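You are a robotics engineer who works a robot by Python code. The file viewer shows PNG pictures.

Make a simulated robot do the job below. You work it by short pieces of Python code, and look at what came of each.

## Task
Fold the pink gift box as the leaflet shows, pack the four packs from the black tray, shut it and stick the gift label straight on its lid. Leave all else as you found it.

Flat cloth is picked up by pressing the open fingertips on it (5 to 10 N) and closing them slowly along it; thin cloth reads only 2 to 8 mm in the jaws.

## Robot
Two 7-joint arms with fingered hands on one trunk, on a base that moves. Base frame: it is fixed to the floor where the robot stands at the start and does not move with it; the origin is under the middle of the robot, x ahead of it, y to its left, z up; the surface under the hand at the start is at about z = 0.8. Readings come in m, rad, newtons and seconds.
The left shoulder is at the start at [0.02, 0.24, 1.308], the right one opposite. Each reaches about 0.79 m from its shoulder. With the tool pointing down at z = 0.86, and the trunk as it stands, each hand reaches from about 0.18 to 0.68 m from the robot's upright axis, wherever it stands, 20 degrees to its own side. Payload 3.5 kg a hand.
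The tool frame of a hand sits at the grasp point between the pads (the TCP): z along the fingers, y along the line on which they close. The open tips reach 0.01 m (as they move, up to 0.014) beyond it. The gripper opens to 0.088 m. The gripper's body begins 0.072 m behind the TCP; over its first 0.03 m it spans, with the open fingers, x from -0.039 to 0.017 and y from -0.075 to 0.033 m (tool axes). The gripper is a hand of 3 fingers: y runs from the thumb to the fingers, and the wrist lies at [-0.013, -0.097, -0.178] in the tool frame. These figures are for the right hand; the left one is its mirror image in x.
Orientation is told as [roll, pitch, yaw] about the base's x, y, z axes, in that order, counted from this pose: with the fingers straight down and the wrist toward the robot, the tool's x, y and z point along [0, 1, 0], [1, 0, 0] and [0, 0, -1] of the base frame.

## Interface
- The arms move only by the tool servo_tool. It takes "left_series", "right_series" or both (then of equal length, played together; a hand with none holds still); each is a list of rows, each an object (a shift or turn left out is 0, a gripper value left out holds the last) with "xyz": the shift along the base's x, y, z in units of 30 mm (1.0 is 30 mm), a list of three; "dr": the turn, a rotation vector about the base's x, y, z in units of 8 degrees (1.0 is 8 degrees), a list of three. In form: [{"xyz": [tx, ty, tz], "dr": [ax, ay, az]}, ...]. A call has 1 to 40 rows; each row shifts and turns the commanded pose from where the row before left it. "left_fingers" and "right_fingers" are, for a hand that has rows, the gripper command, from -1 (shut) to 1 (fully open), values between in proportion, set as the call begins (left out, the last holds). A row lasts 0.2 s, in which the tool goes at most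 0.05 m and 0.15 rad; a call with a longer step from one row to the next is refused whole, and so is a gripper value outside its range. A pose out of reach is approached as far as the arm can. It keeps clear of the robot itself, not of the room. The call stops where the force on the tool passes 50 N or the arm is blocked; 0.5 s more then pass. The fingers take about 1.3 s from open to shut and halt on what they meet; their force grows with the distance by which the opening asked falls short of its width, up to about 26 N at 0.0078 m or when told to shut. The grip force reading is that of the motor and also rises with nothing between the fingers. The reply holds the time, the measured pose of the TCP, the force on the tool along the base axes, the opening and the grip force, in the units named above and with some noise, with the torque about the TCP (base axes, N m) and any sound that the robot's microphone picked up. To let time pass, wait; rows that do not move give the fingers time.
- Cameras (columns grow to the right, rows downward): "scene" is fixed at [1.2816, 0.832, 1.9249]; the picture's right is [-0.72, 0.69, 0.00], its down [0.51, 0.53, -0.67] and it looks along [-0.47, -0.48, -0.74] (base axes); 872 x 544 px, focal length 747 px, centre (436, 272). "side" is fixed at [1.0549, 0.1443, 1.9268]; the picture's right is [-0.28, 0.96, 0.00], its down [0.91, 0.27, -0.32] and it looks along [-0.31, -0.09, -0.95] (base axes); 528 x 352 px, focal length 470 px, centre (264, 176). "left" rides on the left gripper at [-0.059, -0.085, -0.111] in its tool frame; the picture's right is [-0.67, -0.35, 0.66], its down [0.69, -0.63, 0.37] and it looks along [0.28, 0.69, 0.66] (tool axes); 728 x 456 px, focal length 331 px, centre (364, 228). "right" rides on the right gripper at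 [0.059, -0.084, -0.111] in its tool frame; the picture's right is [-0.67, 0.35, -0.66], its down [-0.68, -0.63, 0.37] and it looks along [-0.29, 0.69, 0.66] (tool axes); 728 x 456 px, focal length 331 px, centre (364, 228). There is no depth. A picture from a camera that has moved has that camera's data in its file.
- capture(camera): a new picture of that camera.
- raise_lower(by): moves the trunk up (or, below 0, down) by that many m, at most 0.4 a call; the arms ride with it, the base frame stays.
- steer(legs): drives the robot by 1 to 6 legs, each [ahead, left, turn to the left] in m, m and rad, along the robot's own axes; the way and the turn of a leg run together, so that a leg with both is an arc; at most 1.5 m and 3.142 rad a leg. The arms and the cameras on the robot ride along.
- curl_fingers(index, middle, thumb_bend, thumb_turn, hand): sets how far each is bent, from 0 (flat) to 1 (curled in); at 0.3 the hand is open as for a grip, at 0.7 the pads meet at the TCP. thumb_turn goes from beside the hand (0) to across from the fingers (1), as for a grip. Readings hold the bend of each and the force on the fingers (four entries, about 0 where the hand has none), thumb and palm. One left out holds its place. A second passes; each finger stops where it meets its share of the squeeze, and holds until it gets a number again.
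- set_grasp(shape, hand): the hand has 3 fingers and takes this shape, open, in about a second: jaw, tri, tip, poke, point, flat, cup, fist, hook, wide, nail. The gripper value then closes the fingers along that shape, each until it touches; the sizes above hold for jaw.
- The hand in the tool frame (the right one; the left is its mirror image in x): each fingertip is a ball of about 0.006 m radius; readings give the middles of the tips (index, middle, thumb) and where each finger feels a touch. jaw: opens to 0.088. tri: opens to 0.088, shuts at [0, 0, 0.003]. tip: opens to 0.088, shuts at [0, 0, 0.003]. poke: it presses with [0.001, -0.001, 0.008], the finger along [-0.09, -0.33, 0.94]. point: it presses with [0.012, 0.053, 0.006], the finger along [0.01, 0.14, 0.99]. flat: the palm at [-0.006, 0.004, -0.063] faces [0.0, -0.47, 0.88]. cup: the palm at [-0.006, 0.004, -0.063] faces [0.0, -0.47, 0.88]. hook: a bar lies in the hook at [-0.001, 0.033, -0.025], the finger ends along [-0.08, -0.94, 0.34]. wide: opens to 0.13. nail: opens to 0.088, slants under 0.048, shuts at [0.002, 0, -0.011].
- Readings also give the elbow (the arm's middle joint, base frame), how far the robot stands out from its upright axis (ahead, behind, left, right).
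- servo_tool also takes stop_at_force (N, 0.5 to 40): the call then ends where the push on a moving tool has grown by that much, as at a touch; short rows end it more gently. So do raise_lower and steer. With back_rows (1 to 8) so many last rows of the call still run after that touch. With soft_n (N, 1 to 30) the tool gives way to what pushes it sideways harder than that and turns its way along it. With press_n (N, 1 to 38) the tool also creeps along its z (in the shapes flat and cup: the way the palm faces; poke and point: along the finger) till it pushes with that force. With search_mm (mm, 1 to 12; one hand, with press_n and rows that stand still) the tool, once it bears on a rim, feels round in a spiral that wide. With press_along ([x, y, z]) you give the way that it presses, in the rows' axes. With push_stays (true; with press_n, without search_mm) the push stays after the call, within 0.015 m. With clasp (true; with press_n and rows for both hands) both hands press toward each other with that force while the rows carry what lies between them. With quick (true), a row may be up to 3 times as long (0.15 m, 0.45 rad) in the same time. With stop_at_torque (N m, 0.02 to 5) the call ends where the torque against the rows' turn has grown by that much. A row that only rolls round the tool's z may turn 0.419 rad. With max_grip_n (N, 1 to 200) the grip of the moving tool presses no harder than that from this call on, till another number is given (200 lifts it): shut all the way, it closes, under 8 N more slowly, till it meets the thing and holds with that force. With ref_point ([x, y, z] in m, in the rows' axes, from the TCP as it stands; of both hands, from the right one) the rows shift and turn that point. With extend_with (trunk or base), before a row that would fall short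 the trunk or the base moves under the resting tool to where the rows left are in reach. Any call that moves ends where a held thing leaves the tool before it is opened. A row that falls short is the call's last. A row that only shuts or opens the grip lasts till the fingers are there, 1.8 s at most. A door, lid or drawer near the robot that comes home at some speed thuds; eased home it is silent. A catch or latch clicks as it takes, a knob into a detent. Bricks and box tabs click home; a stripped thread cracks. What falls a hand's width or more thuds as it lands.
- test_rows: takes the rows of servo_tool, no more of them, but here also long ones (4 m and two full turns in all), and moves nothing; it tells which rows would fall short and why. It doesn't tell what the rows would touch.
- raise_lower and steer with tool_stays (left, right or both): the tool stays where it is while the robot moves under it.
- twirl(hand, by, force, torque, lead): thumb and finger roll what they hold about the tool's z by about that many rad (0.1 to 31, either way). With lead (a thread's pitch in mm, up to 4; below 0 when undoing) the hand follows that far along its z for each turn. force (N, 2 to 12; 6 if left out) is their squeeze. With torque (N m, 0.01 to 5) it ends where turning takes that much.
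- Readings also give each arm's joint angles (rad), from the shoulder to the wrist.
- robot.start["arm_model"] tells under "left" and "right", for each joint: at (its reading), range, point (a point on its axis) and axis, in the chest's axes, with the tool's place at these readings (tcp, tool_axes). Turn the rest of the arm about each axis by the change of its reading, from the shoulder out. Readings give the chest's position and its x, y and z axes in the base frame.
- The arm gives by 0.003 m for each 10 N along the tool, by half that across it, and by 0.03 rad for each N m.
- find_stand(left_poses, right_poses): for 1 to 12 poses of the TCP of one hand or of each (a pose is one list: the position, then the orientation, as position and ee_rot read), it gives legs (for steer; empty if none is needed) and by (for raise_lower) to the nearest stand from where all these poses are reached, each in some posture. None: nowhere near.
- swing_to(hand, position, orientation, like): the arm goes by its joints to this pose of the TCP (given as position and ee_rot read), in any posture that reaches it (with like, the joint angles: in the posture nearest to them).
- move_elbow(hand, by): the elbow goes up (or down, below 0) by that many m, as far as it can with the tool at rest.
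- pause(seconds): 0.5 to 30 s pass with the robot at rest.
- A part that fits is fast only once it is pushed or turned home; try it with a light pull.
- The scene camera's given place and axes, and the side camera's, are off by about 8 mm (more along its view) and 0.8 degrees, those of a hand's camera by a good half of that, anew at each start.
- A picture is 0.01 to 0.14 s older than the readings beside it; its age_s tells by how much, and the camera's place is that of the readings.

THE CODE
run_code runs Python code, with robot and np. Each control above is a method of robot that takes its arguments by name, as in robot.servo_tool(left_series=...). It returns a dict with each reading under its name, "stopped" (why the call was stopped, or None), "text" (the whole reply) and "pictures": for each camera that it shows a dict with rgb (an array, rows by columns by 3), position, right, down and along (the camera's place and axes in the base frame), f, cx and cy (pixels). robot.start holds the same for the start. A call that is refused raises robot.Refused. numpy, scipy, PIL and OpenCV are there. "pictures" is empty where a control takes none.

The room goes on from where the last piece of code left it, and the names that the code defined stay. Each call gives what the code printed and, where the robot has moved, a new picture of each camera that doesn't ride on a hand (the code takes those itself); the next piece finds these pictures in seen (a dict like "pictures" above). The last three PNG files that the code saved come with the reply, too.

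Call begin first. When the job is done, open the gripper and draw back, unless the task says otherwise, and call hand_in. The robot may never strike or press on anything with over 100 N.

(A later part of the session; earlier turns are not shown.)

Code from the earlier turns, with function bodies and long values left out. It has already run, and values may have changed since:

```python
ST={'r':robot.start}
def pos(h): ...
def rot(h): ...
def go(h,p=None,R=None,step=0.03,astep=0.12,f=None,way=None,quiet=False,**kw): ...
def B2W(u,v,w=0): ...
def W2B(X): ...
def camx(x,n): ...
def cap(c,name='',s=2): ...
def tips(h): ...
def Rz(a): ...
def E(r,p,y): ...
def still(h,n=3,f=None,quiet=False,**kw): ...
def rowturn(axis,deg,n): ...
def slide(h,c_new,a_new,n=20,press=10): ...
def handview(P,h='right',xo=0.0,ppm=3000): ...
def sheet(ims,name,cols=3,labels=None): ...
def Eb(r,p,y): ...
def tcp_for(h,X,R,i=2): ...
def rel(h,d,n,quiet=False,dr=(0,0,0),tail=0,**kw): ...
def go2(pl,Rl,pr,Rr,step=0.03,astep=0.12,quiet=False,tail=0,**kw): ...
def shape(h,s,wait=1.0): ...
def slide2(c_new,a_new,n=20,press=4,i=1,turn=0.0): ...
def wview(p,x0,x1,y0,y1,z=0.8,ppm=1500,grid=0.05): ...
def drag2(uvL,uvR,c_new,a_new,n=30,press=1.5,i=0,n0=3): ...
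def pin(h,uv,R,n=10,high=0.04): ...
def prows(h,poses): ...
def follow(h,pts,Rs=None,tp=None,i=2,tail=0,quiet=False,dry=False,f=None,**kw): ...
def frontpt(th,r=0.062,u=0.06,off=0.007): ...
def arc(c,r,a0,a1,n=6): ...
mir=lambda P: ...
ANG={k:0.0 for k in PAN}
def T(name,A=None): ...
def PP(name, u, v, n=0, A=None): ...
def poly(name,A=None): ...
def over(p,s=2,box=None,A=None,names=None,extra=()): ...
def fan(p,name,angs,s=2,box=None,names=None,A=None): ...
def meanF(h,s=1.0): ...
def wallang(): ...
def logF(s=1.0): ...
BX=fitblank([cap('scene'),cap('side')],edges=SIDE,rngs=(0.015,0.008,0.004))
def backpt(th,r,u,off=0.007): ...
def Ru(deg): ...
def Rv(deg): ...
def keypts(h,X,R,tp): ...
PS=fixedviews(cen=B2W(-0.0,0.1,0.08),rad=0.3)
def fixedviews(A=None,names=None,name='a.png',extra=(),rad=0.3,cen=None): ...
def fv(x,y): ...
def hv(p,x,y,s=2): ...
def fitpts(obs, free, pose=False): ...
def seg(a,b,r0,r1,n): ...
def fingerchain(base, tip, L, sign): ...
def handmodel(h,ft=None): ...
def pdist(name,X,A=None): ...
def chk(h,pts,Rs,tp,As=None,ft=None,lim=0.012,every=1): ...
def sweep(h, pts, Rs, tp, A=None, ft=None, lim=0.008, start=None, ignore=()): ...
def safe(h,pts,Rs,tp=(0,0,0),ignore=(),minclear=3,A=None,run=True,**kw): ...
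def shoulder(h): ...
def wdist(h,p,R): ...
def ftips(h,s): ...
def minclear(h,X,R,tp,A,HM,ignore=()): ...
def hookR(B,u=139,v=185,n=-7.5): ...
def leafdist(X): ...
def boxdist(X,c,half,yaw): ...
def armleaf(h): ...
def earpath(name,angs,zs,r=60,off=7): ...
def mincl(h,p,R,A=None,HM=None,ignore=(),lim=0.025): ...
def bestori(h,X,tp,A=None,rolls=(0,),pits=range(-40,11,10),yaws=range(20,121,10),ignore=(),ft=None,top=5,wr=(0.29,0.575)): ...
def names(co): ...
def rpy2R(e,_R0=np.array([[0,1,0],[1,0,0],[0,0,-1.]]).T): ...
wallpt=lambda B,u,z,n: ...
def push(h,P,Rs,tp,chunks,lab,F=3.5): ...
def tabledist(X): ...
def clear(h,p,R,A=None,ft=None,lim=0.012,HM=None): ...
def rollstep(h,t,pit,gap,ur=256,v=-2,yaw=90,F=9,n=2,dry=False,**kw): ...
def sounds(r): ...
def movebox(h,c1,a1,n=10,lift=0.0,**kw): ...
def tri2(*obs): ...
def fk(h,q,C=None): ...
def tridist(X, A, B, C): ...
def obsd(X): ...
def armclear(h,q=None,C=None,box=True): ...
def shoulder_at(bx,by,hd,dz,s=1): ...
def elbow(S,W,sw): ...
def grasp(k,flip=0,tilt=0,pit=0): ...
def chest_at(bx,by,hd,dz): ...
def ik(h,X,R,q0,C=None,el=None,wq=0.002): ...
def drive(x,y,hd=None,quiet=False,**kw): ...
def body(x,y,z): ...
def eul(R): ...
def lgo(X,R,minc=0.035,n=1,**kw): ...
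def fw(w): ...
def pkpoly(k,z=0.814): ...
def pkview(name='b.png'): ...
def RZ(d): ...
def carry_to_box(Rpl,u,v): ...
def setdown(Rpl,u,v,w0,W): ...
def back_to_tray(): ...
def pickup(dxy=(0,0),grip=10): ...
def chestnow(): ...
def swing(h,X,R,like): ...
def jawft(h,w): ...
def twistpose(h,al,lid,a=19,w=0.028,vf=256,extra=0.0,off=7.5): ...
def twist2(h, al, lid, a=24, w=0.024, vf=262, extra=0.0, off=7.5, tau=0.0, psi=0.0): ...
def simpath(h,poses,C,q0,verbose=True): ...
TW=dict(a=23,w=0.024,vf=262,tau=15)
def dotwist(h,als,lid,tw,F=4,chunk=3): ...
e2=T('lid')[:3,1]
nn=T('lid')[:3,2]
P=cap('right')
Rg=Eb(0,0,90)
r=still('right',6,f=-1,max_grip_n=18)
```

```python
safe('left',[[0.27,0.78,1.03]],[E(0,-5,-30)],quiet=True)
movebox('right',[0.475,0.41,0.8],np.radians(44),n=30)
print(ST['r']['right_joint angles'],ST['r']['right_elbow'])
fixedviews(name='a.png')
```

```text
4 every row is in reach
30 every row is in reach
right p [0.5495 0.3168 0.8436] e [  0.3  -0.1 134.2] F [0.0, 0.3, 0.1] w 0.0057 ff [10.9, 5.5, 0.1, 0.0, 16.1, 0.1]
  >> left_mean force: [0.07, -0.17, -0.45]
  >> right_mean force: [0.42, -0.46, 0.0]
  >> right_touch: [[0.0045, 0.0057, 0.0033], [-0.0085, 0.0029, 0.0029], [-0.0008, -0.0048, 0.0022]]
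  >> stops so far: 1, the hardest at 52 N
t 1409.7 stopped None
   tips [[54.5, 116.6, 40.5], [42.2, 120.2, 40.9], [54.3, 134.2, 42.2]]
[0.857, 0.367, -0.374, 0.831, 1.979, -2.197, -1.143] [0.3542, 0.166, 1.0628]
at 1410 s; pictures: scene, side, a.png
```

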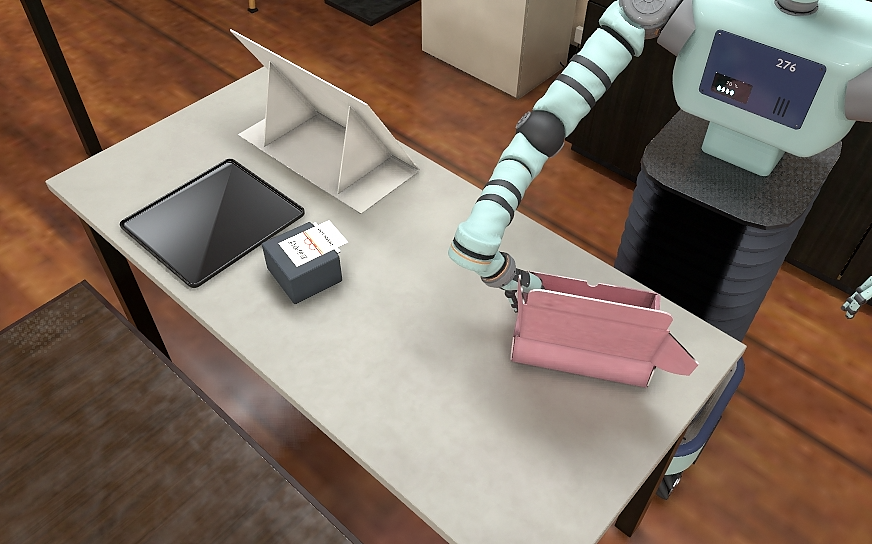

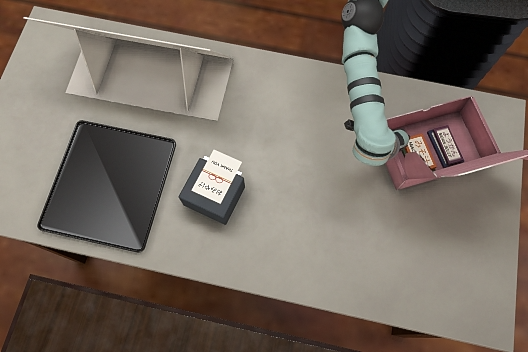

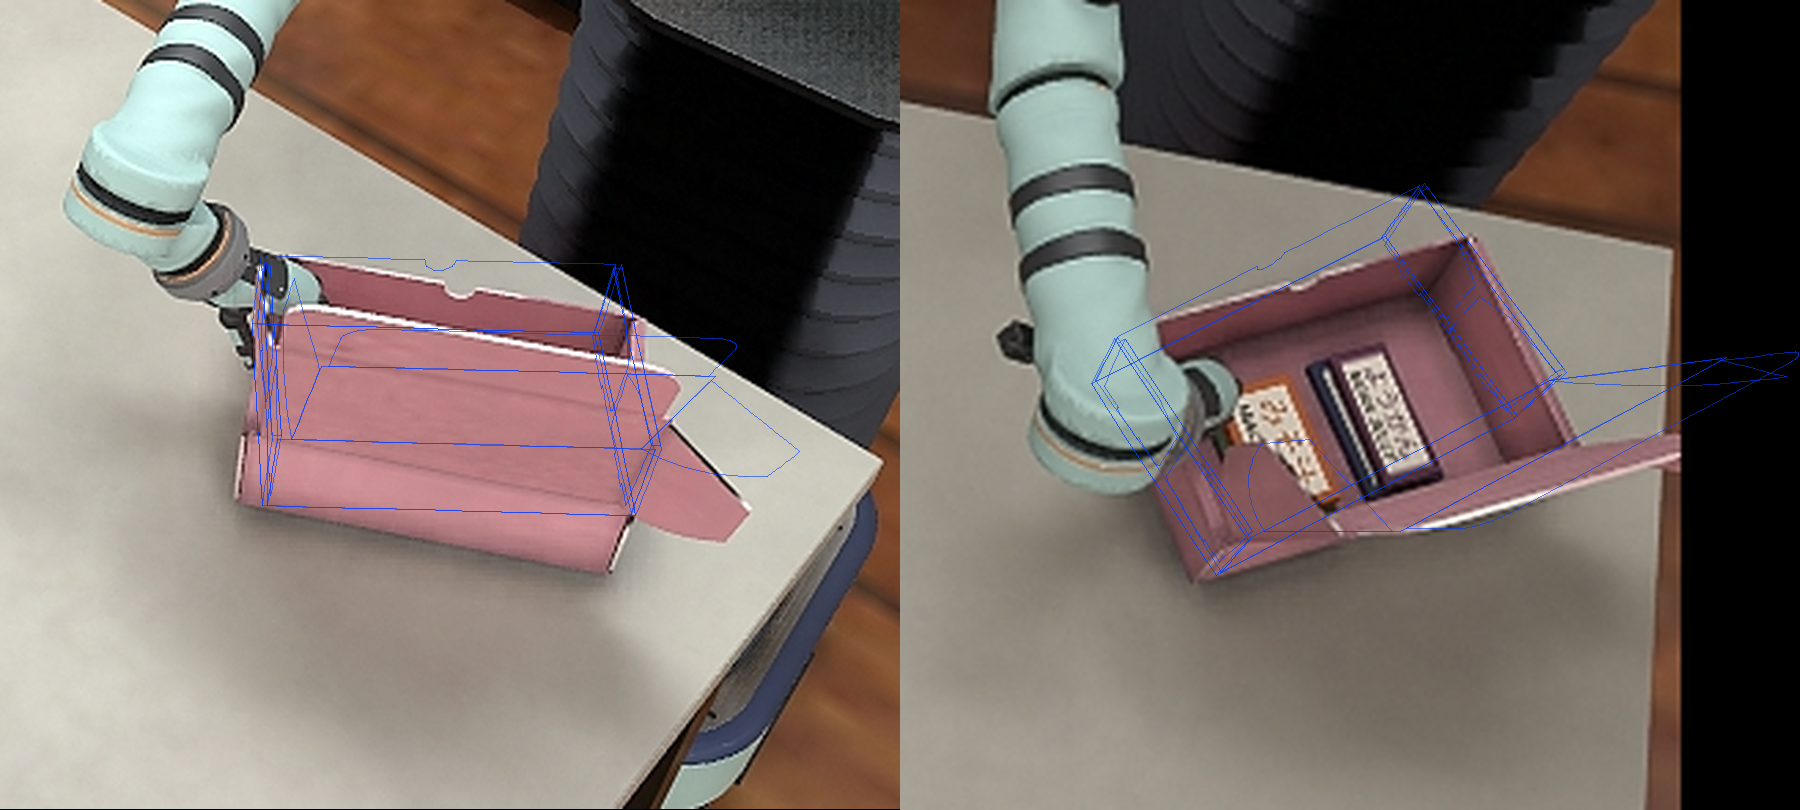

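```python
fitpts([('base',-124.5,79.5,fv(610,573)),('base',124.5,79.5,fv(236,498)),('F',-121,-152.5,fv(638,319)),('F',-121,-152.5,fv(1470,238)),('base',124.5,79.5,fv(1196,582)),('fL',-176.5,279,fv(749,511)),('fL',-176.5,222,fv(726,541))],['fL'],pose=True)
movebox('right',[0.478,0.38,0.8],BX['a']+np.radians(5),n=10)
r=still('right',5,f=fw(0.03),max_grip_n=200,quiet=True)
r=rel('right',[0,0,0.07],5,stop_at_force=3,quiet=True);print(r['stopped'])
safe('right',[B2W(0.12,-0.05,0.16),B2W(0.12,-0.13,0.17)],[Eb(0,0,80),Eb(0,0,20)],quiet=True)
fixedviews(name='a.png')
```

```text
{'fL': -27.8} [0.4949 0.4211 0.8   ] 32.525665915435994 res mm [ 0.1 -0.6 -2.   1.   0.4 -1.2  0.2 -1.4 -5.2  0.3  2.8  3.8  2.2 -0.1]
10 every row is in reach
right p [0.5397 0.2818 0.8439] e [  0.1  -0.3 139.1] F [0.4, 2.0, 0.9] w 0.0057 ff [12.0, 5.4, 0.1, 0.0, 16.9, 0.0]
  >> left_mean force: [-0.1, 0.12, -0.17]
  >> right_mean force: [0.61, 0.91, 1.82]
  >> right_touch: [[0.0052, 0.0071, 0.003], [-0.008, 0.0029, 0.0025], [-0.002, -0.0044, 0.0021]]
  >> stops so far: 1, the hardest at 52 N
t 1412.3 stopped None
   tips [[134.3, -42.6, 40.9], [131.7, -30.0, 41.2], [148.9, -33.9, 41.8]]
None
11 every row is in reach
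at 1420 s; pictures: scene, side, a.png
```

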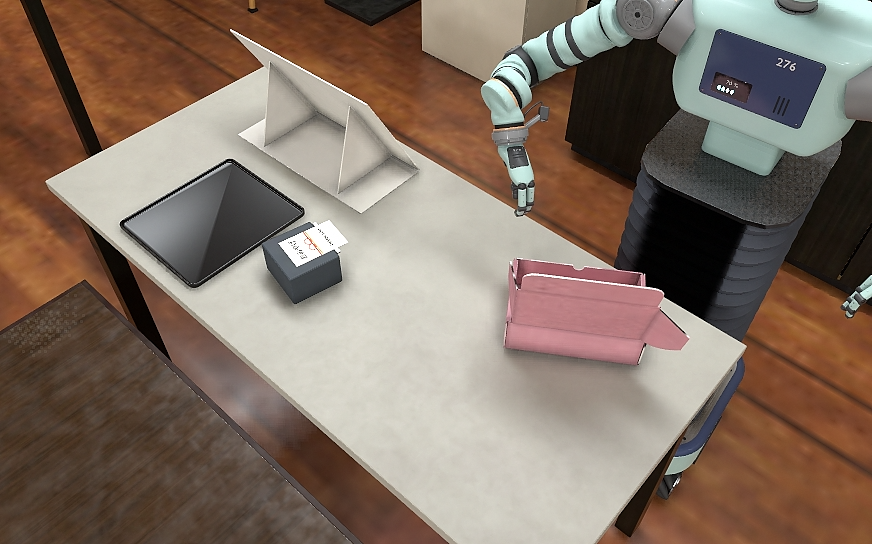

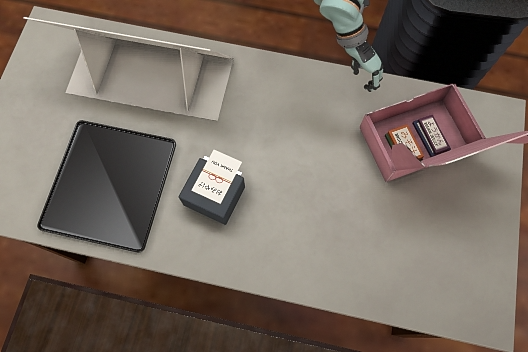

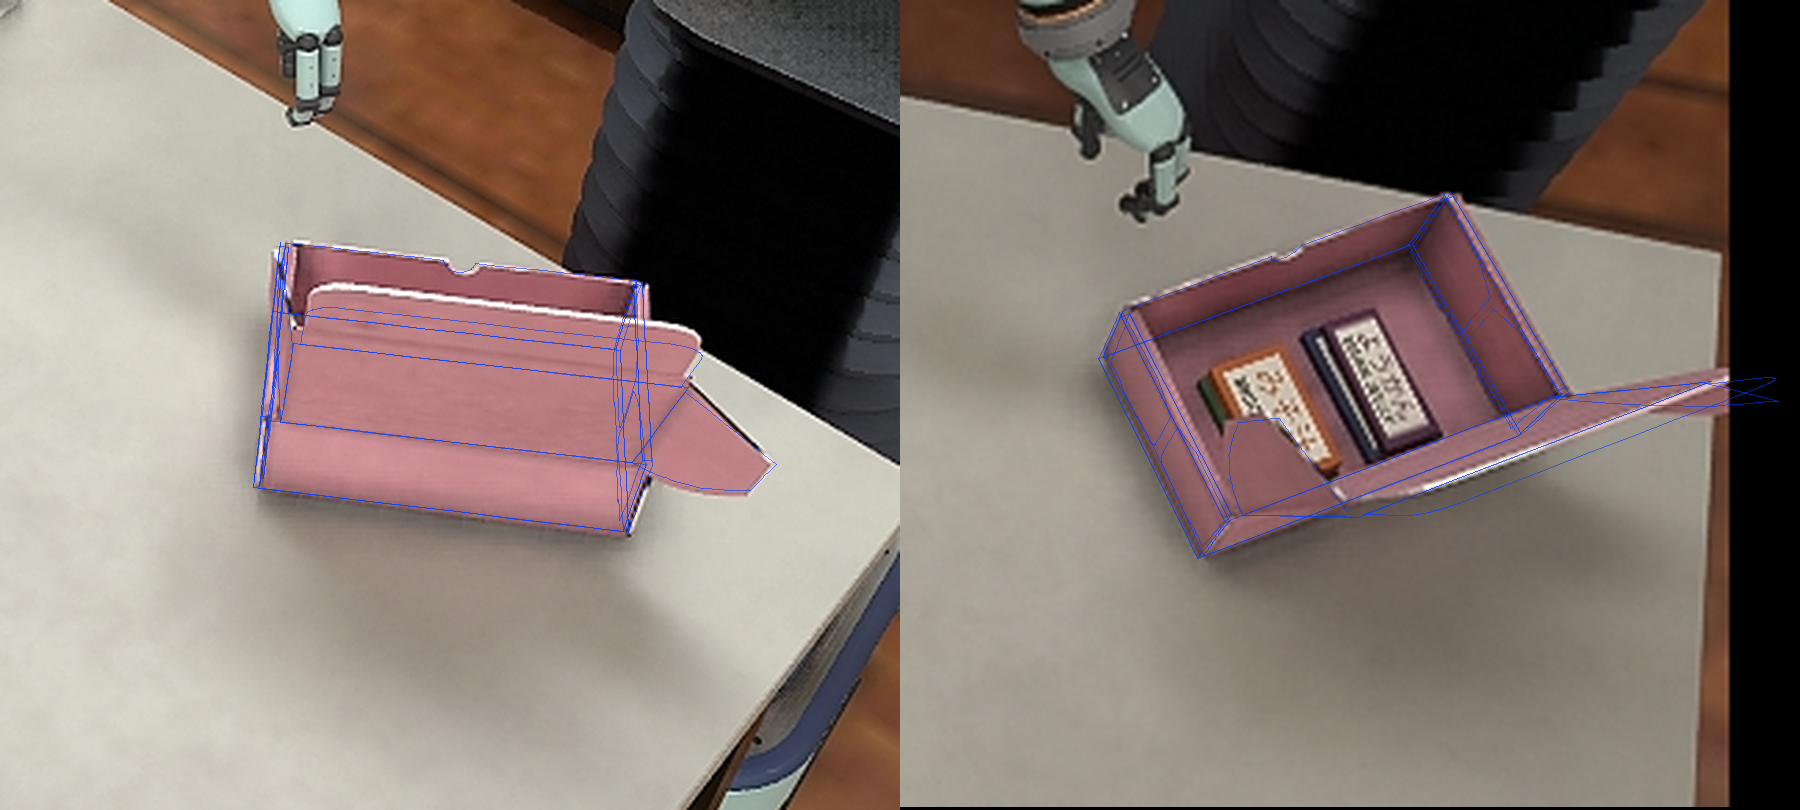

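```python
fitpts([('base',-124.5,79.5,fv(629,536)),('base',124.5,79.5,fv(257,490)),('F',-121,-152.5,fv(643,283)),('F',121,-152.5,fv(290,242)),('F',-121,-152.5,fv(1455,194)),('F',121,-152.5,fv(1124,307)),('base',124.5,79.5,fv(1202,556)),('base',124.5,-79.5,fv(1104,357)),('fL',-176.5,279,fv(769,461)),('fL',-176.5,222,fv(747,494)),('lid',112,308,fv(297,328)),('lid',-112,308,fv(690,376)),('lid',112,308,fv(1347,503)),('fR',176.5,279,fv(1277,418)),('tuck',104,368,fv(315,287)),('tuck',-104,368,fv(697,333))],['fL','lid','fR','tuck'],pose=True)
posesL=[twist2('left',al,-21,**TW)[:2] for al in (-32,0,30,60,90,115)]
for st in [(0.04,0.38,-5,-0.07),(0.08,0.45,-20,-0.07),(0.08,0.50,-25,-0.07)]:
    C=chest_at(st[0],st[1],np.radians(st[2]),st[3]);print(st)
    for k in (0,1): print('  wd',np.linalg.norm(posesL[k][0]+posesL[k][1]@[0.013,-0.097,-0.178]-shoulder_at(st[0],st[1],np.radians(st[2]),st[3],1)).round(3))
    simpath('left',posesL[::-1],C,[0.41,0,-0.1,2.18,0.8,-2.64,1.62])
    print('   right pin');simpath('right',[(B2W(0.091,0,0.01),Eb(0,-2,0))],C,[0.56,0.24,-0.63,1.42,0.81,-1.15,0.3])
```

```text
{'fL': -32.0, 'lid': -18.9, 'fR': 77.2, 'tuck': 2.2} [0.4777 0.3823 0.8   ] 36.740863887464705 res mm [ 0.7 -0.1 -1.3 -1.9 -1.1  1.  -0.2  0.7 -2.6  1.2  2.3  0.8 -2.3  0.9 -1.3 -0.2  2.5  1.8  0.5  0.5 -1.   1.5 -0.5  1.5  3.7 -0.  -3.6 -5.4  0.6
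  0.1  1.4  0. ]
(0.04, 0.38, -5, -0.07)
  wd 0.563
  wd 0.479
     [ 0.43 -0.07 -0.14  2.15  0.75 -2.65  1.68] 0.0 [0.22 0.57 0.96] (0.067, 'box')
     [ 0.31  0.11 -0.04  2.28  1.03 -2.33  1.26] 0.0 [0.2  0.63 0.95] (0.071, 'box')
     [ 0.25  0.15  0.23  2.2   1.5  -2.16  0.68] 0.0 [0.18 0.65 0.95] (0.076, 'box')
     [ 0.32  0.26  0.34  1.9   2.05 -2.24  0.27] 0.0 [0.21 0.69 0.96] (0.069, 'box')
     [ 0.48  0.44  0.22  1.46  2.57 -2.48 -0.03] 0.0 [0.26 0.72 1.  ] (0.062, 'box')
     [ 0.68  0.65 -0.24  1.15  2.81 -2.44 -0.59] 0.0506 [0.31 0.75 1.06] (0.058, 'box')
   right pin
     [ 0.55  0.26 -0.62  1.43  0.81 -1.15  0.3 ] 0.0 [0.22 0.08 0.98] (0.016, 'box')
(0.08, 0.45, -20, -0.07)
  wd 0.464
  wd 0.378
     [ 0.24 -0.22 -0.18  2.38  0.56 -2.81  1.79] 0.0 [0.24 0.57 0.95] (0.067, 'box')
     [ 0.17 -0.17 -0.    2.46  0.79 -2.53  1.29] 0.0321 [0.23 0.59 0.94] (0.048, 'box')
     [-0.08  0.7   0.03  2.46  1.3  -1.53  0.95] 0.0243 [0.25 0.85 1.  ] (0.062, 'box')
     [-0.14  0.6   0.23  2.29  1.84 -1.53  0.18] 0.0001 [0.22 0.84 0.99] (0.069, 'box')
     [ 0.02  0.65  0.21  1.93  2.39 -1.85 -0.26] 0.0 [0.27 0.84 1.  ] (0.062, 'box')
     [ 0.28  0.8  -0.07  1.59  2.81 -2.17 -0.6 ] 0.0155 [0.35 0.83 1.04] (0.068, 'box')
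   right pin
     [ 0.61  0.21 -0.7   1.37  0.97 -1.14  0.07] 0.0 [0.19 0.13 0.99] (0.016, 'box')
(0.08, 0.5, -25, -0.07)
  wd 0.444
  wd 0.356
     [ 0.25 -0.26 -0.22  2.33  0.46 -2.81  1.87] 0.0 [0.24 0.59 0.95] (0.067, 'box')
     [ 0.13 -0.35 -0.07  2.46  0.4  -2.35  1.1 ] 0.0246 [0.2  0.59 0.95] (0.057, 'box')
     [-0.02  0.49  0.01  2.46  1.23 -1.74  1.02] 0.0383 [0.27 0.83 0.97] (0.051, 'box')
     [-0.13  0.43  0.24  2.37  1.7  -1.64  0.3 ] 0.0001 [0.23 0.84 0.96] (0.069, 'box')
     [-0.    0.52  0.27  2.03  2.27 -1.88 -0.16] 0.0 [0.28 0.84 0.98] (0.062, 'box')
     [ 0.24  0.67  0.07  1.63  2.78 -2.26 -0.44] 0.0 [0.36 0.83 1.01] (0.074, 'box')
   right pin
     [ 0.67  0.2  -0.67  1.26  1.1  -1.13 -0.11] 0.0 [0.18 0.17 1.  ] (0.016, 'box')
at 1420 s; pictures: none, as the robot has not moved
```

```python
res=[]
for bx in (-0.02,0.02,0.06):
  for by in (0.44,0.50):
    for hd in (-15,-22,-30):
        C=chest_at(bx,by,np.radians(hd),-0.07)
        o=simpath('left',posesL[::-1],C,[0.41,0,-0.1,2.18,0.8,-2.64,1.62],verbose=False)
        o2=simpath('right',[(B2W(0.091,0,0.01),Eb(0,-2,0))],C,[0.56,0.24,-0.63,1.42,0.81,-1.15,0.3],verbose=False)
        print(bx,by,hd,'err',round(max(a[1] for a in o),4),'end',np.round(o[0][0][[3,5]],2),'j4max',round(max(a[0][3] for a in o),2),'start',np.round(o[-1][0][[3,4]],2),'pin',round(o2[0][1],4),o2[0][0][3].round(2))
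```

```text
-0.02 0.44 -15 err 0.0329 end [ 2.  -2.6] j4max 2.17 start [0.95 2.81] pin 0.0001 0.86
-0.02 0.44 -22 err 0.037 end [ 2.12 -2.67] j4max 2.28 start [1.15 2.81] pin 0.0003 0.5
-0.02 0.44 -30 err 0.042 end [ 2.25 -2.73] j4max 2.39 start [1.32 2.81] pin 0.0249 0.2
-0.02 0.5 -15 err 0.0067 end [ 1.87 -2.57] j4max 2.11 start [0.82 2.81] pin 0.0001 0.87
-0.02 0.5 -22 err 0.0112 end [ 1.99 -2.65] j4max 2.22 start [1.07 2.81] pin 0.0003 0.52
-0.02 0.5 -30 err 0.0159 end [ 2.13 -2.72] j4max 2.32 start [1.26 2.81] pin 0.0249 0.2
0.02 0.44 -15 err 0.0294 end [ 2.14 -2.69] j4max 2.31 start [1.23 2.81] pin 0.0 1.15
0.02 0.44 -22 err 0.0319 end [ 2.25 -2.75] j4max 2.42 start [1.37 2.81] pin 0.0001 0.95
0.02 0.44 -30 err 0.0358 end [ 2.38 -2.79] j4max 2.46 start [1.51 2.81] pin 0.0002 0.63
0.02 0.5 -15 err 0.0032 end [ 2.   -2.67] j4max 2.26 start [1.13 2.81] pin 0.0 1.16
0.02 0.5 -22 err 0.0051 end [ 2.12 -2.72] j4max 2.36 start [1.3  2.81] pin 0.0001 0.95
0.02 0.5 -30 err 0.0083 end [ 2.25 -2.78] j4max 2.46 start [1.45 2.81] pin 0.0002 0.62
0.06 0.44 -15 err 0.0233 end [ 2.27 -2.76] j4max 2.44 start [1.43 2.81] pin 0.0 1.37
0.06 0.44 -22 err 0.026 end [ 2.37 -2.8 ] j4max 2.46 start [1.55 2.81] pin 0.0 1.22
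0.06 0.44 -30 err 0.0602 end [ 2.46 -2.81] j4max 2.46 start [ 1.57 -1.05] pin 0.0001 1.01
0.06 0.5 -15 err 0.0001 end [ 2.12 -2.74] j4max 2.39 start [1.36 2.81] pin 0.0 1.38
0.06 0.5 -22 err 0.0069 end [ 2.23 -2.78] j4max 2.46 start [1.49 2.81] pin 0.0 1.22
0.06 0.5 -30 err 0.0362 end [ 2.36 -2.81] j4max 2.46 start [1.61 2.81] pin 0.0001 1.01
at 1420 s; pictures: none, as the robot has not moved
```

```python
drive(0.04,0.53,np.radians(-15))
print(pos('left'),pos('right'))
r=still('right',5,f=1,quiet=True);print(r['right_fingertips'])
Rp=Eb(0,-2,0)
safe('right',[B2W(0.091,-0.03,0.15),B2W(0.091,-0.004,0.10)],[Rp,Rp])
print(clear('right',B2W(0.091,-0.004,0.012),Rp,lim=0.015))
p=cap('right');over(p).save('b.png');p=cap('left');over(p).save('c.png')
```

```text
base [0.0384, 0.5315, -0.266] stopped None stands out [0.422, 0.246, 0.548, 0.541] []
[0.3964 0.7731 1.027 ] [0.3324 0.1714 0.9729]
[[0.0056, 0.0486, 0.0021], [-0.0091, 0.0499, 0.0039], [0.0004, -0.0495, 0.0017]]
7 every row is in reach
right p [0.5277 0.3087 0.8985] e [ 0.1 -1.9 36.7] F [-0.1, 0.2, -0.5] w 0.0878 ff [0.0, 0.1, 0.0, 0.0, 0.0, 0.0]
  >> stops so far: 1, the hardest at 52 N
t 1427.0 stopped None
   tips [[83.3, 44.7, 98.0], [98.0, 46.0, 96.2], [88.4, -53.4, 95.2]]
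['index-base:4', 'middle-base:2', 'thumb-base:1', 'middle-eBR:10', 'middle-spR:11', 'palm-spR:11', 'middle-IR:11', 'palm-IR:11', 'index-table:6', 'middle-table:4', 'thumb-table:3', 'index-packs:13']
at 1427 s; pictures: scene, side, b.png, c.png
```

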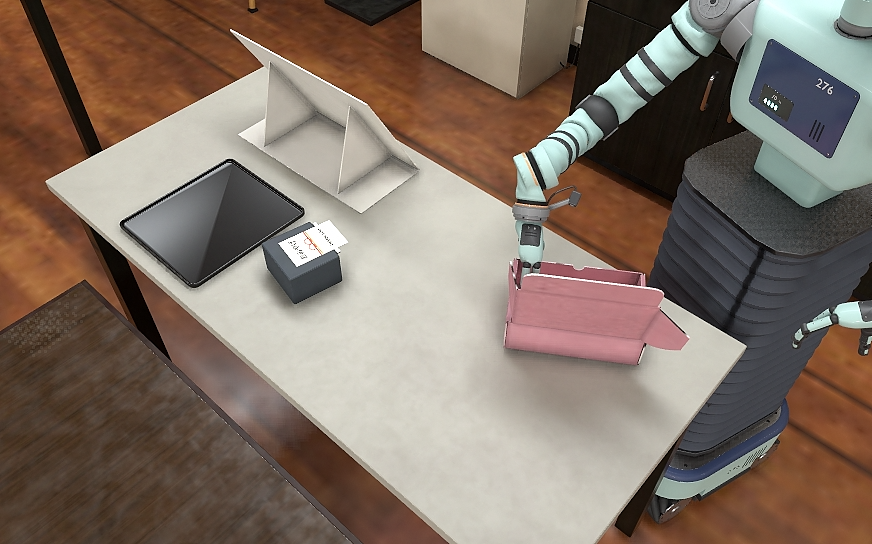

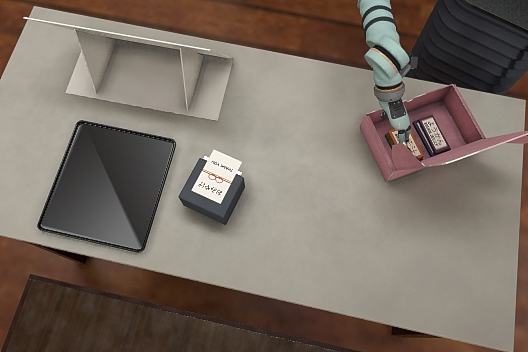

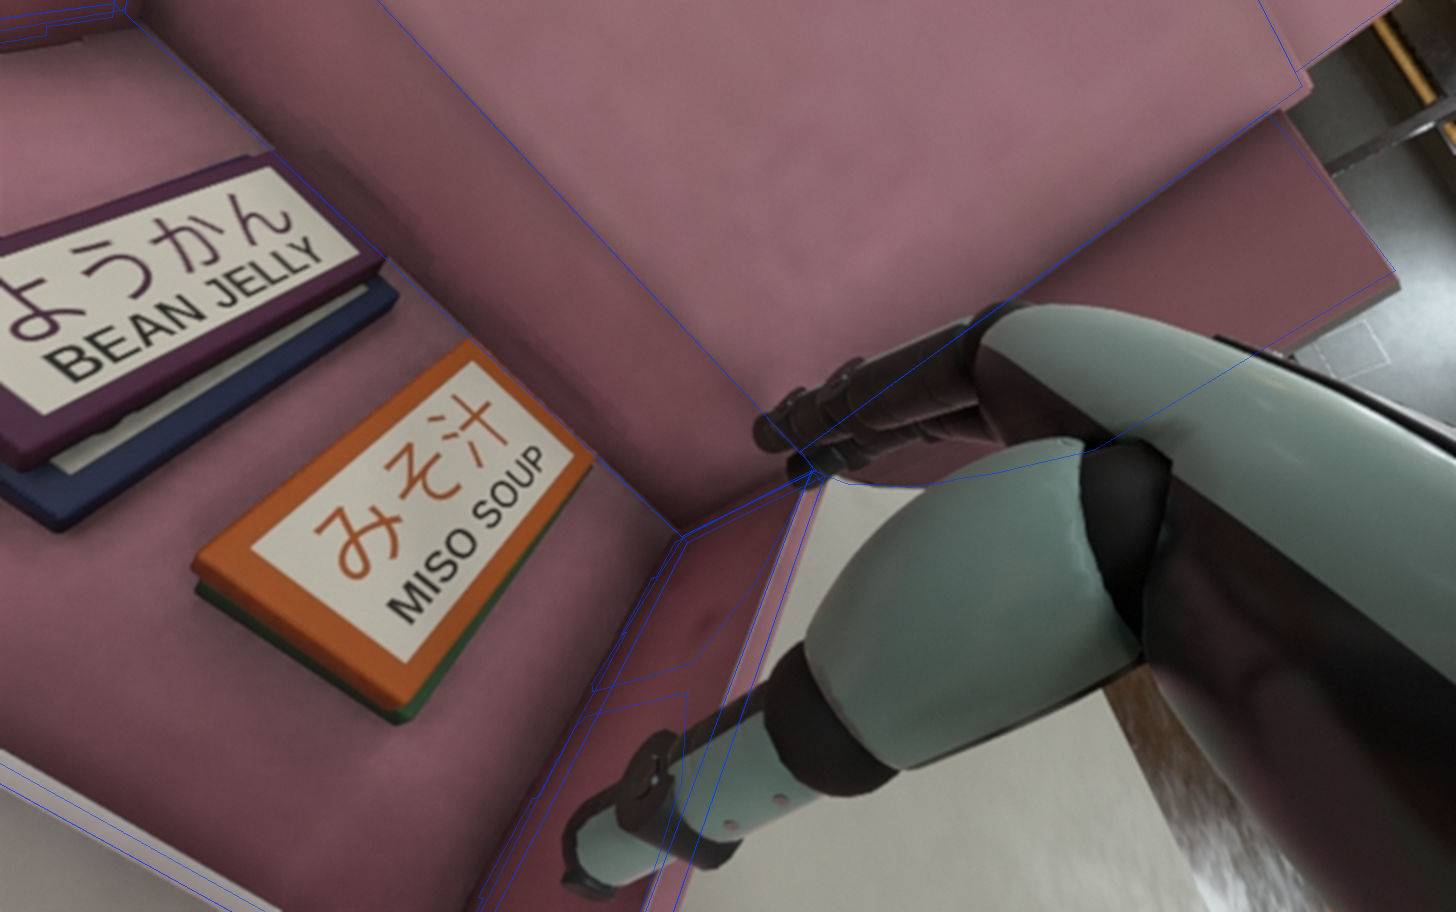

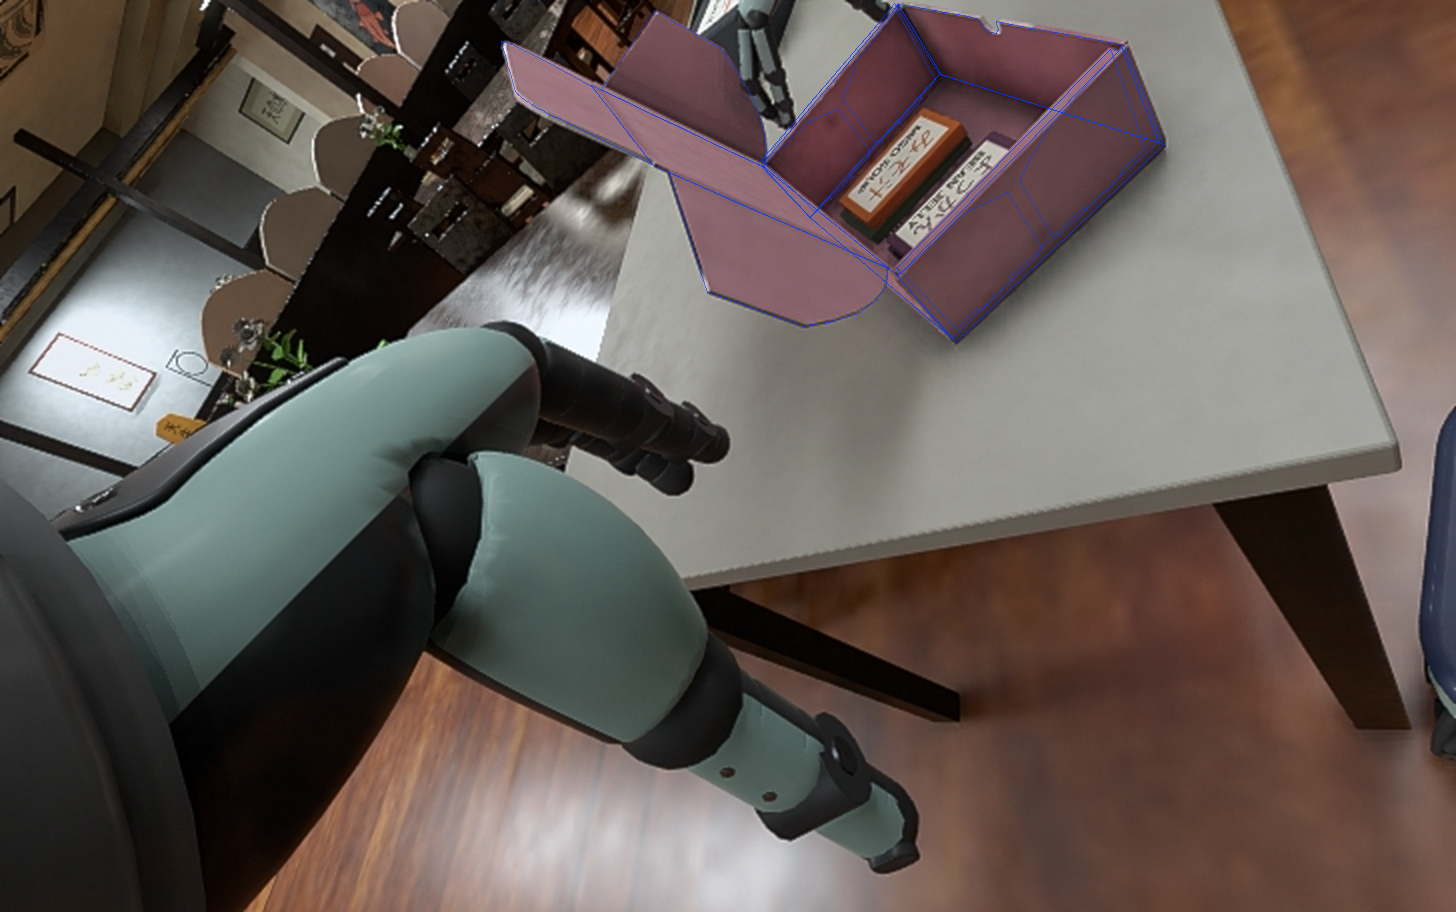

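```python
r=safe('right',[B2W(0.092,-0.002,0.022)],[Rp],stop_at_force=3,quiet=True);print(r['stopped']);assert not r['stopped']
r=go('right',pos('right')-[0,0,0.03],step=0.003,stop_at_force=2,quiet=True);print(r['stopped'],np.round(W2B(tips('right'))*1000,1).tolist())
r=still('right',4,press_n=16,push_stays=True,press_along=[0,0,-1])
r=still('left',4,f=fw(0.044),quiet=True)
p,R,A,ft,g,loc=twist2('left',ANG['fL'],ANG['lid'],**TW);e2=T('lid')[:3,1]
r=safe('left',[p+e2*0.07+[-0.05,0.05,0.01],p+e2*0.045],[R,R])
print(r['left_joint angles'],armclear('left'),r['right_wrist_force'])
PS=[twist2('left',al,-21,**TW)[:2] for al in range(-32,116,7)]
follow('left',[q[0] for q in PS],[q[1] for q in PS],tp=(0,0,0),dry=True)
P=cap('left');over(P).save('b.png')
```

```text
2 every row is in reach
None
stopped in row 6 (right hand): the force on the tool changed by as much as was asked; the commanded pose now lies on the row's line, as far along as the tool got [[89.5, 46.1, 11.0], [103.4, 46.4, 9.5], [94.2, -52.0, 8.2]]
right p [0.5328 0.3052 0.8099] e [-0.3 -2.1 36.8] F [-0.6, 0.6, 15.1] w 0.0872 ff [0.1, 6.3, 0.0, 0.0, 9.3, 0.0]
  >> left_mean force: [-0.1, -0.26, -0.18]
  >> right_mean force: [0.49, -0.16, 12.3]
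  >> right_still pressing with: 16
  >> right_touch: [-, [-0.0078, 0.0523, 0.0088], [0.0007, -0.0526, 0.0048]]
  >> stops so far: 1, the hardest at 52 N
t 1433.5 stopped None
12 left hand would fall short: row 10 (row 10: joint 5 at its end (1 is at the shoulder); short by 0.007 m and 0.07 rad; another posture of the arm reaches the last pose; with extend_with the robot looks for a place from which the rows are in reach)
Traceback (most recent call last):
  File "code170", line 6, in <module>
    r=safe('left',[p+e2*0.07+[-0.05,0.05,0.01],p+e2*0.045],[R,R])
  File "code60", line 25, in safe
    if not follow(h,pts,Rs,tp=tp,dry=True): raise RuntimeError('out of reach')
                                            ^^^^^^^^^^^^^^^^^^^^^^^^^^^^^^^^^^
RuntimeError: out of reach
at 1437 s; pictures: scene, side
```

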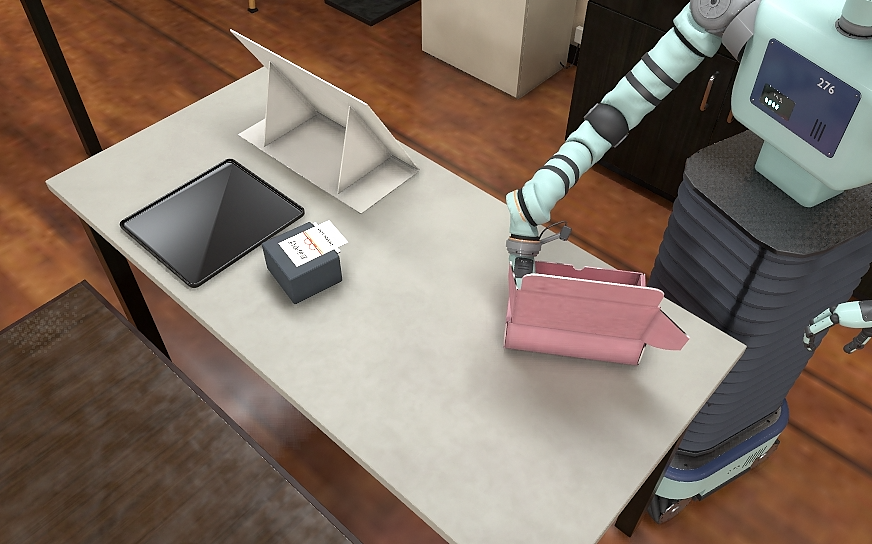

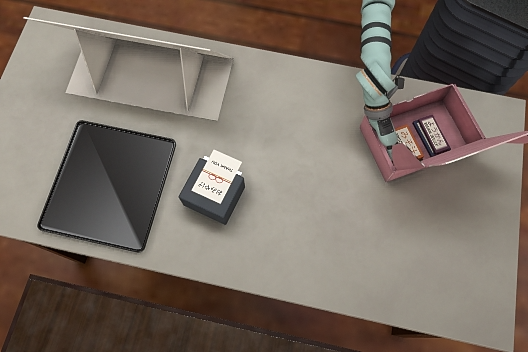

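```python
for tau,dal in [(15,8),(5,0),(5,8),(-5,0),(25,0)]:
    tw={**TW,'tau':tau}
    p,R,A,ft,g,loc=twist2('left',ANG['fL'],ANG['lid'],**tw);R1=twist2('left',ANG['fL']+dal,ANG['lid'],**tw)[1]
    print(tau,dal,end=' ');follow('left',[p+e2*0.07,p+e2*0.045,p],[R1]*3,tp=(0,0,0),dry=True)
    print('    ',clear('left',p,R1,ft=jawft('left',0.044),lim=0.006))
```

```text
15 8 12 every row is in reach
     ['middle-fL:3', 'thumb-fL:4']
5 0 12 every row is in reach
     []
5 8 11 every row is in reach
     ['middle-fL:3', 'thumb-fL:4']
-5 0 11 every row is in reach
     []
25 0 14 left hand would fall short: row 11 (row 11: joint 5 at its end (1 is at the shoulder); short by 0.016 m and 0.122 rad; another posture of the arm reaches the last pose; with extend_with the robot looks for a place from which the rows are in reach)
     ['middle-fL:4']
at 1440 s; pictures: scene, side
```

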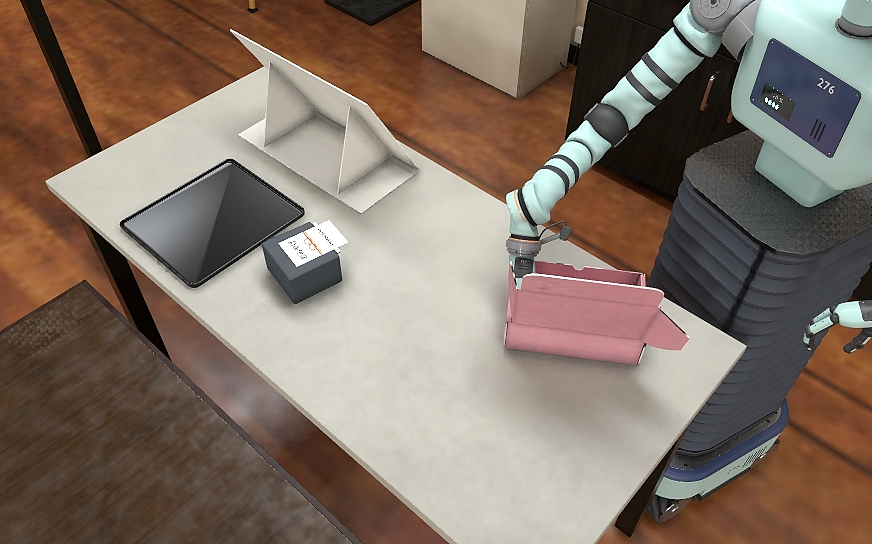

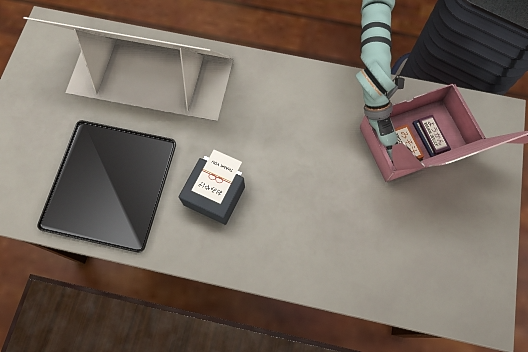

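```python
def twf(al): return {**TW,'tau':float(np.interp(al,[-32,0,60],[5,8,15]))}
p,R,A,ft,g,loc=twist2('left',ANG['fL'],ANG['lid'],**twf(-32))
r=safe('left',[p+e2*0.07,p+e2*0.045],[R,R])
print(r['left_joint angles'],armclear('left'),r['right_wrist_force'])
PS=[twist2('left',al,-21,**twf(al))[:2] for al in range(-32,116,7)]
follow('left',[q[0] for q in PS],[q[1] for q in PS],tp=(0,0,0),dry=True)
P=cap('left');over(P).save('b.png')
```

```text
11 every row is in reach
left p [0.5067 0.5903 1.0179] e [  -6.6  -22.1 -121.4] F [-0.7, 1.3, 0.9] w 0.043 ff [0.1, 0.0, 0.1, 0.1, 0.0, 0.0]
  >> right_still pressing with: 16
  >> right_touch: [-, [-0.0079, 0.0509, 0.01], [0.0037, -0.055, 0.0062]]
  >> stops so far: 1, the hardest at 52 N
t 1444.5 stopped None
   tips [[-145.1, 121.9, 225.5], [-130.7, 125.8, 224.9], [-158.9, 171.2, 205.2]]
[0.74, 0.682, -0.312, 1.395, 2.67, -2.185, -0.436] (0.081, 'box') [-4.1, -1.5, 16.7]
23 every row is in reach
at 1445 s; pictures: scene, side, b.png
```

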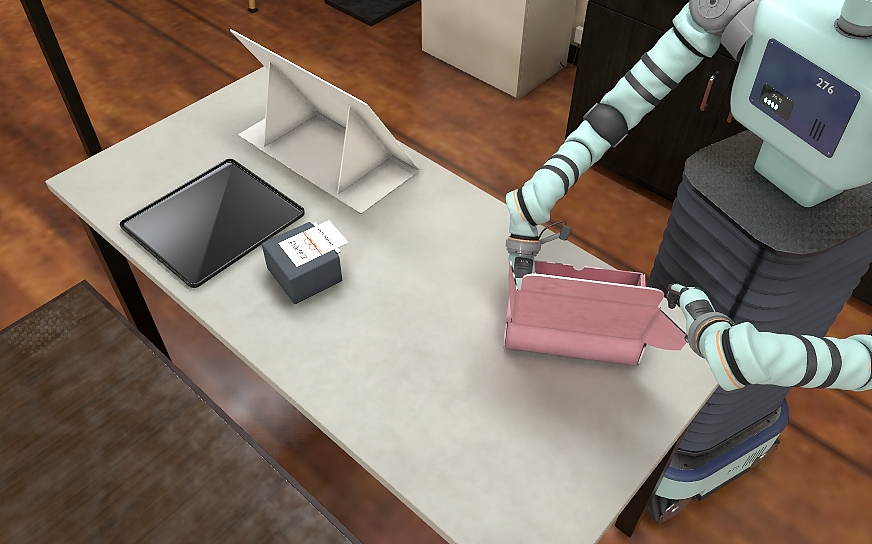

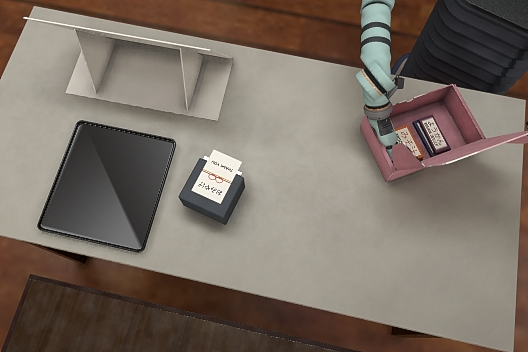

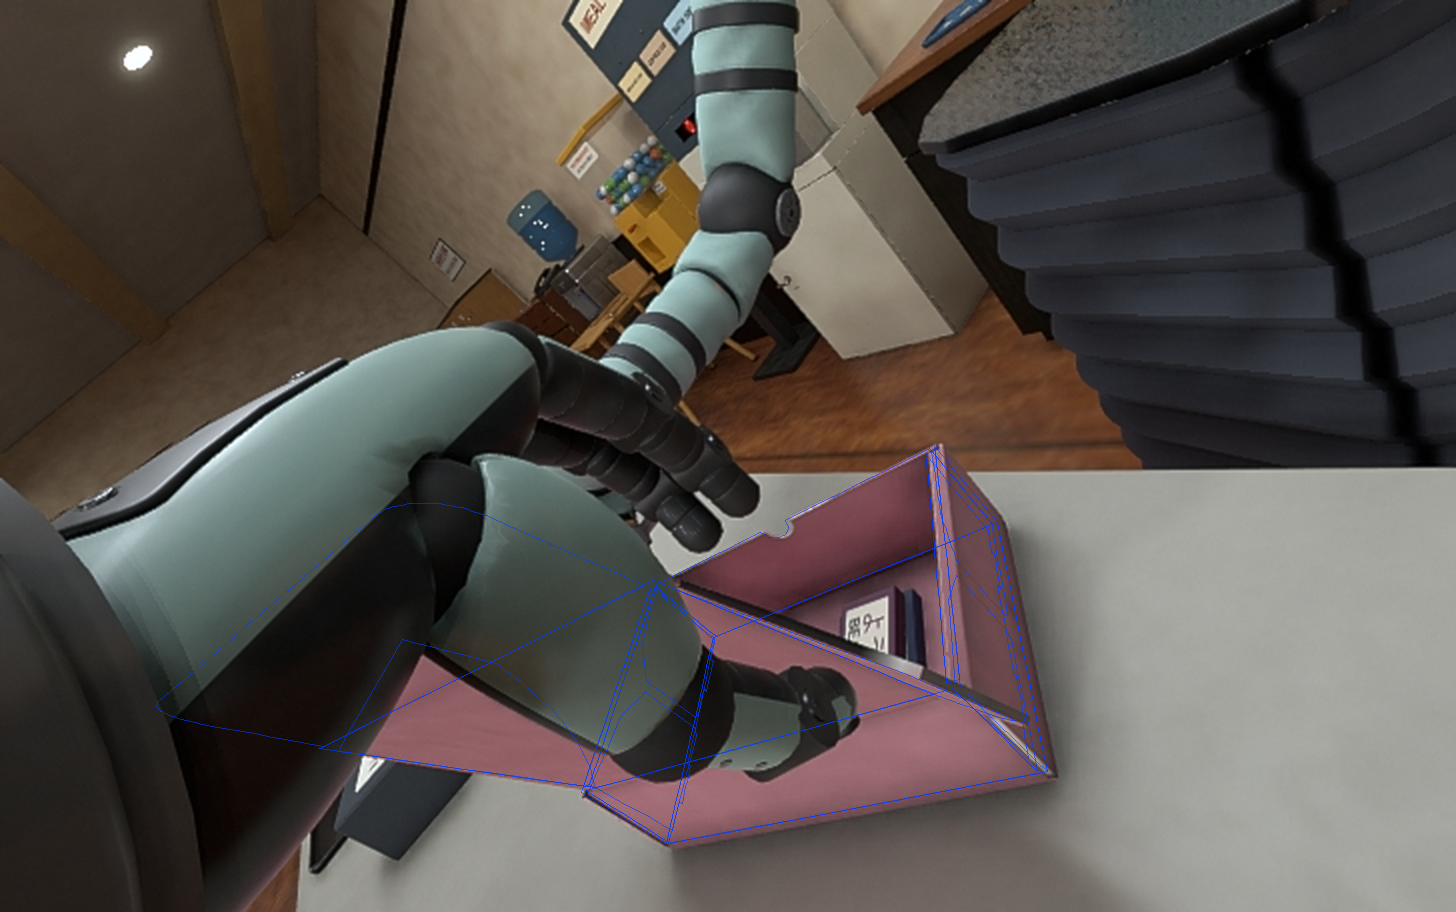

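```python
def dotwist(h,als,lid,tw,F=4,chunk=3):
    for i in range(0,len(als),chunk):
        PS=[twist2(h,al,lid,**(tw(al) if callable(tw) else tw))[:2] for al in als[i:i+chunk]]
        r=follow(h,[q[0] for q in PS],[q[1] for q in PS],tp=(0,0,0),stop_at_force=F,quiet=True)
        al=als[i:i+chunk][-1];nm='fR' if h=='right' else 'fL';M=T(nm,{nm:al,'lid':lid})
        loc=(np.linalg.inv(M)@np.c_[tips(h),np.ones(3)].T).T[:,:3]*1000;loc[:,0]=abs(loc[:,0])-112
        print(al,np.round(loc).tolist(),r[h+'_wrist_force'],r[h+'_ft_torque'],r[h+'_finger forces'],r['stopped'],'out of reach' in r['text'],sounds(r))
        if r['stopped'] or 'out of reach' in r['text']: return False
    return True
r=follow('left',[p+e2*0.02,p],[R,R],tp=(0,0,0),stop_at_force=2,quiet=True);print(r['stopped'],r['left_wrist_force'])
assert not r['stopped']
r=still('left',4,f=fw(0.024),quiet=True);print(r['left_finger forces'],r['left_fingertips'])
dotwist('left',list(range(-30,46,5)),-21,twf,chunk=2)
ANG['fL']=42;ANG['lid']=-21
P=cap('left');over(P).save('b.png');fixedviews(name='a.png')
```

```text
None [0.0, 0.7, 0.1]
[0.0, 1.0, 0.0, 0.0, 0.8, 0.0] [[-0.0047, 0.0129, 0.0025], [0.0095, 0.0139, 0.0042], [0.0003, -0.0163, 0.0026]]
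-25 [[34.0, 263.0, 15.0], [26.0, 262.0, 4.0], [58.0, 261.0, -9.0]] [-0.4, -0.9, -0.6] [0.03, 0.03, -0.06] [0.0, 0.7, 0.0, 0.0, 1.0, 0.0] None False []
-15 [[35.0, 260.0, 18.0], [26.0, 260.0, 9.0], [57.0, 257.0, -6.0]] [1.0, 0.0, 0.8] [-0.03, -0.01, -0.06] [0.0, 1.2, 0.0, 0.1, 1.6, 0.1] None False []
-5 [[34.0, 261.0, 16.0], [25.0, 261.0, 6.0], [57.0, 258.0, -9.0]] [-0.7, -0.4, -1.7] [-0.05, 0.0, -0.08] [0.0, 2.3, 0.0, 0.0, 1.9, 0.1] None False []
5 [[33.0, 261.0, 14.0], [23.0, 260.0, 4.0], [56.0, 257.0, -11.0]] [0.1, -0.2, 0.8] [0.0, 0.01, -0.01] [0.1, 1.4, 0.0, 0.1, 1.7, 0.0] None False []
15 [[35.0, 261.0, 17.0], [26.0, 261.0, 6.0], [57.0, 258.0, -7.0]] [0.0, -0.2, 0.0] [0.03, -0.05, -0.07] [0.0, 1.7, 0.1, 0.0, 1.8, 0.0] None False []
25 [[34.0, 260.0, 16.0], [24.0, 260.0, 6.0], [56.0, 255.0, -9.0]] [-0.5, 0.3, 0.0] [-0.02, -0.03, -0.06] [0.0, 1.5, 0.1, 0.0, 2.2, 0.0] None False []
35 [[34.0, 262.0, 13.0], [25.0, 262.0, 3.0], [57.0, 256.0, -12.0]] [-0.5, 0.7, -0.2] [0.02, 0.02, -0.11] [0.0, 2.2, 0.0, 0.0, 2.6, 0.0] None False []
45 [[35.0, 261.0, 16.0], [26.0, 262.0, 5.0], [56.0, 254.0, -9.0]] [-0.2, 1.0, 1.0] [0.01, 0.0, -0.08] [0.0, 2.1, 0.0, 0.0, 3.0, 0.0] None False []
at 1462 s; pictures: scene, side, b.png, a.png
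```

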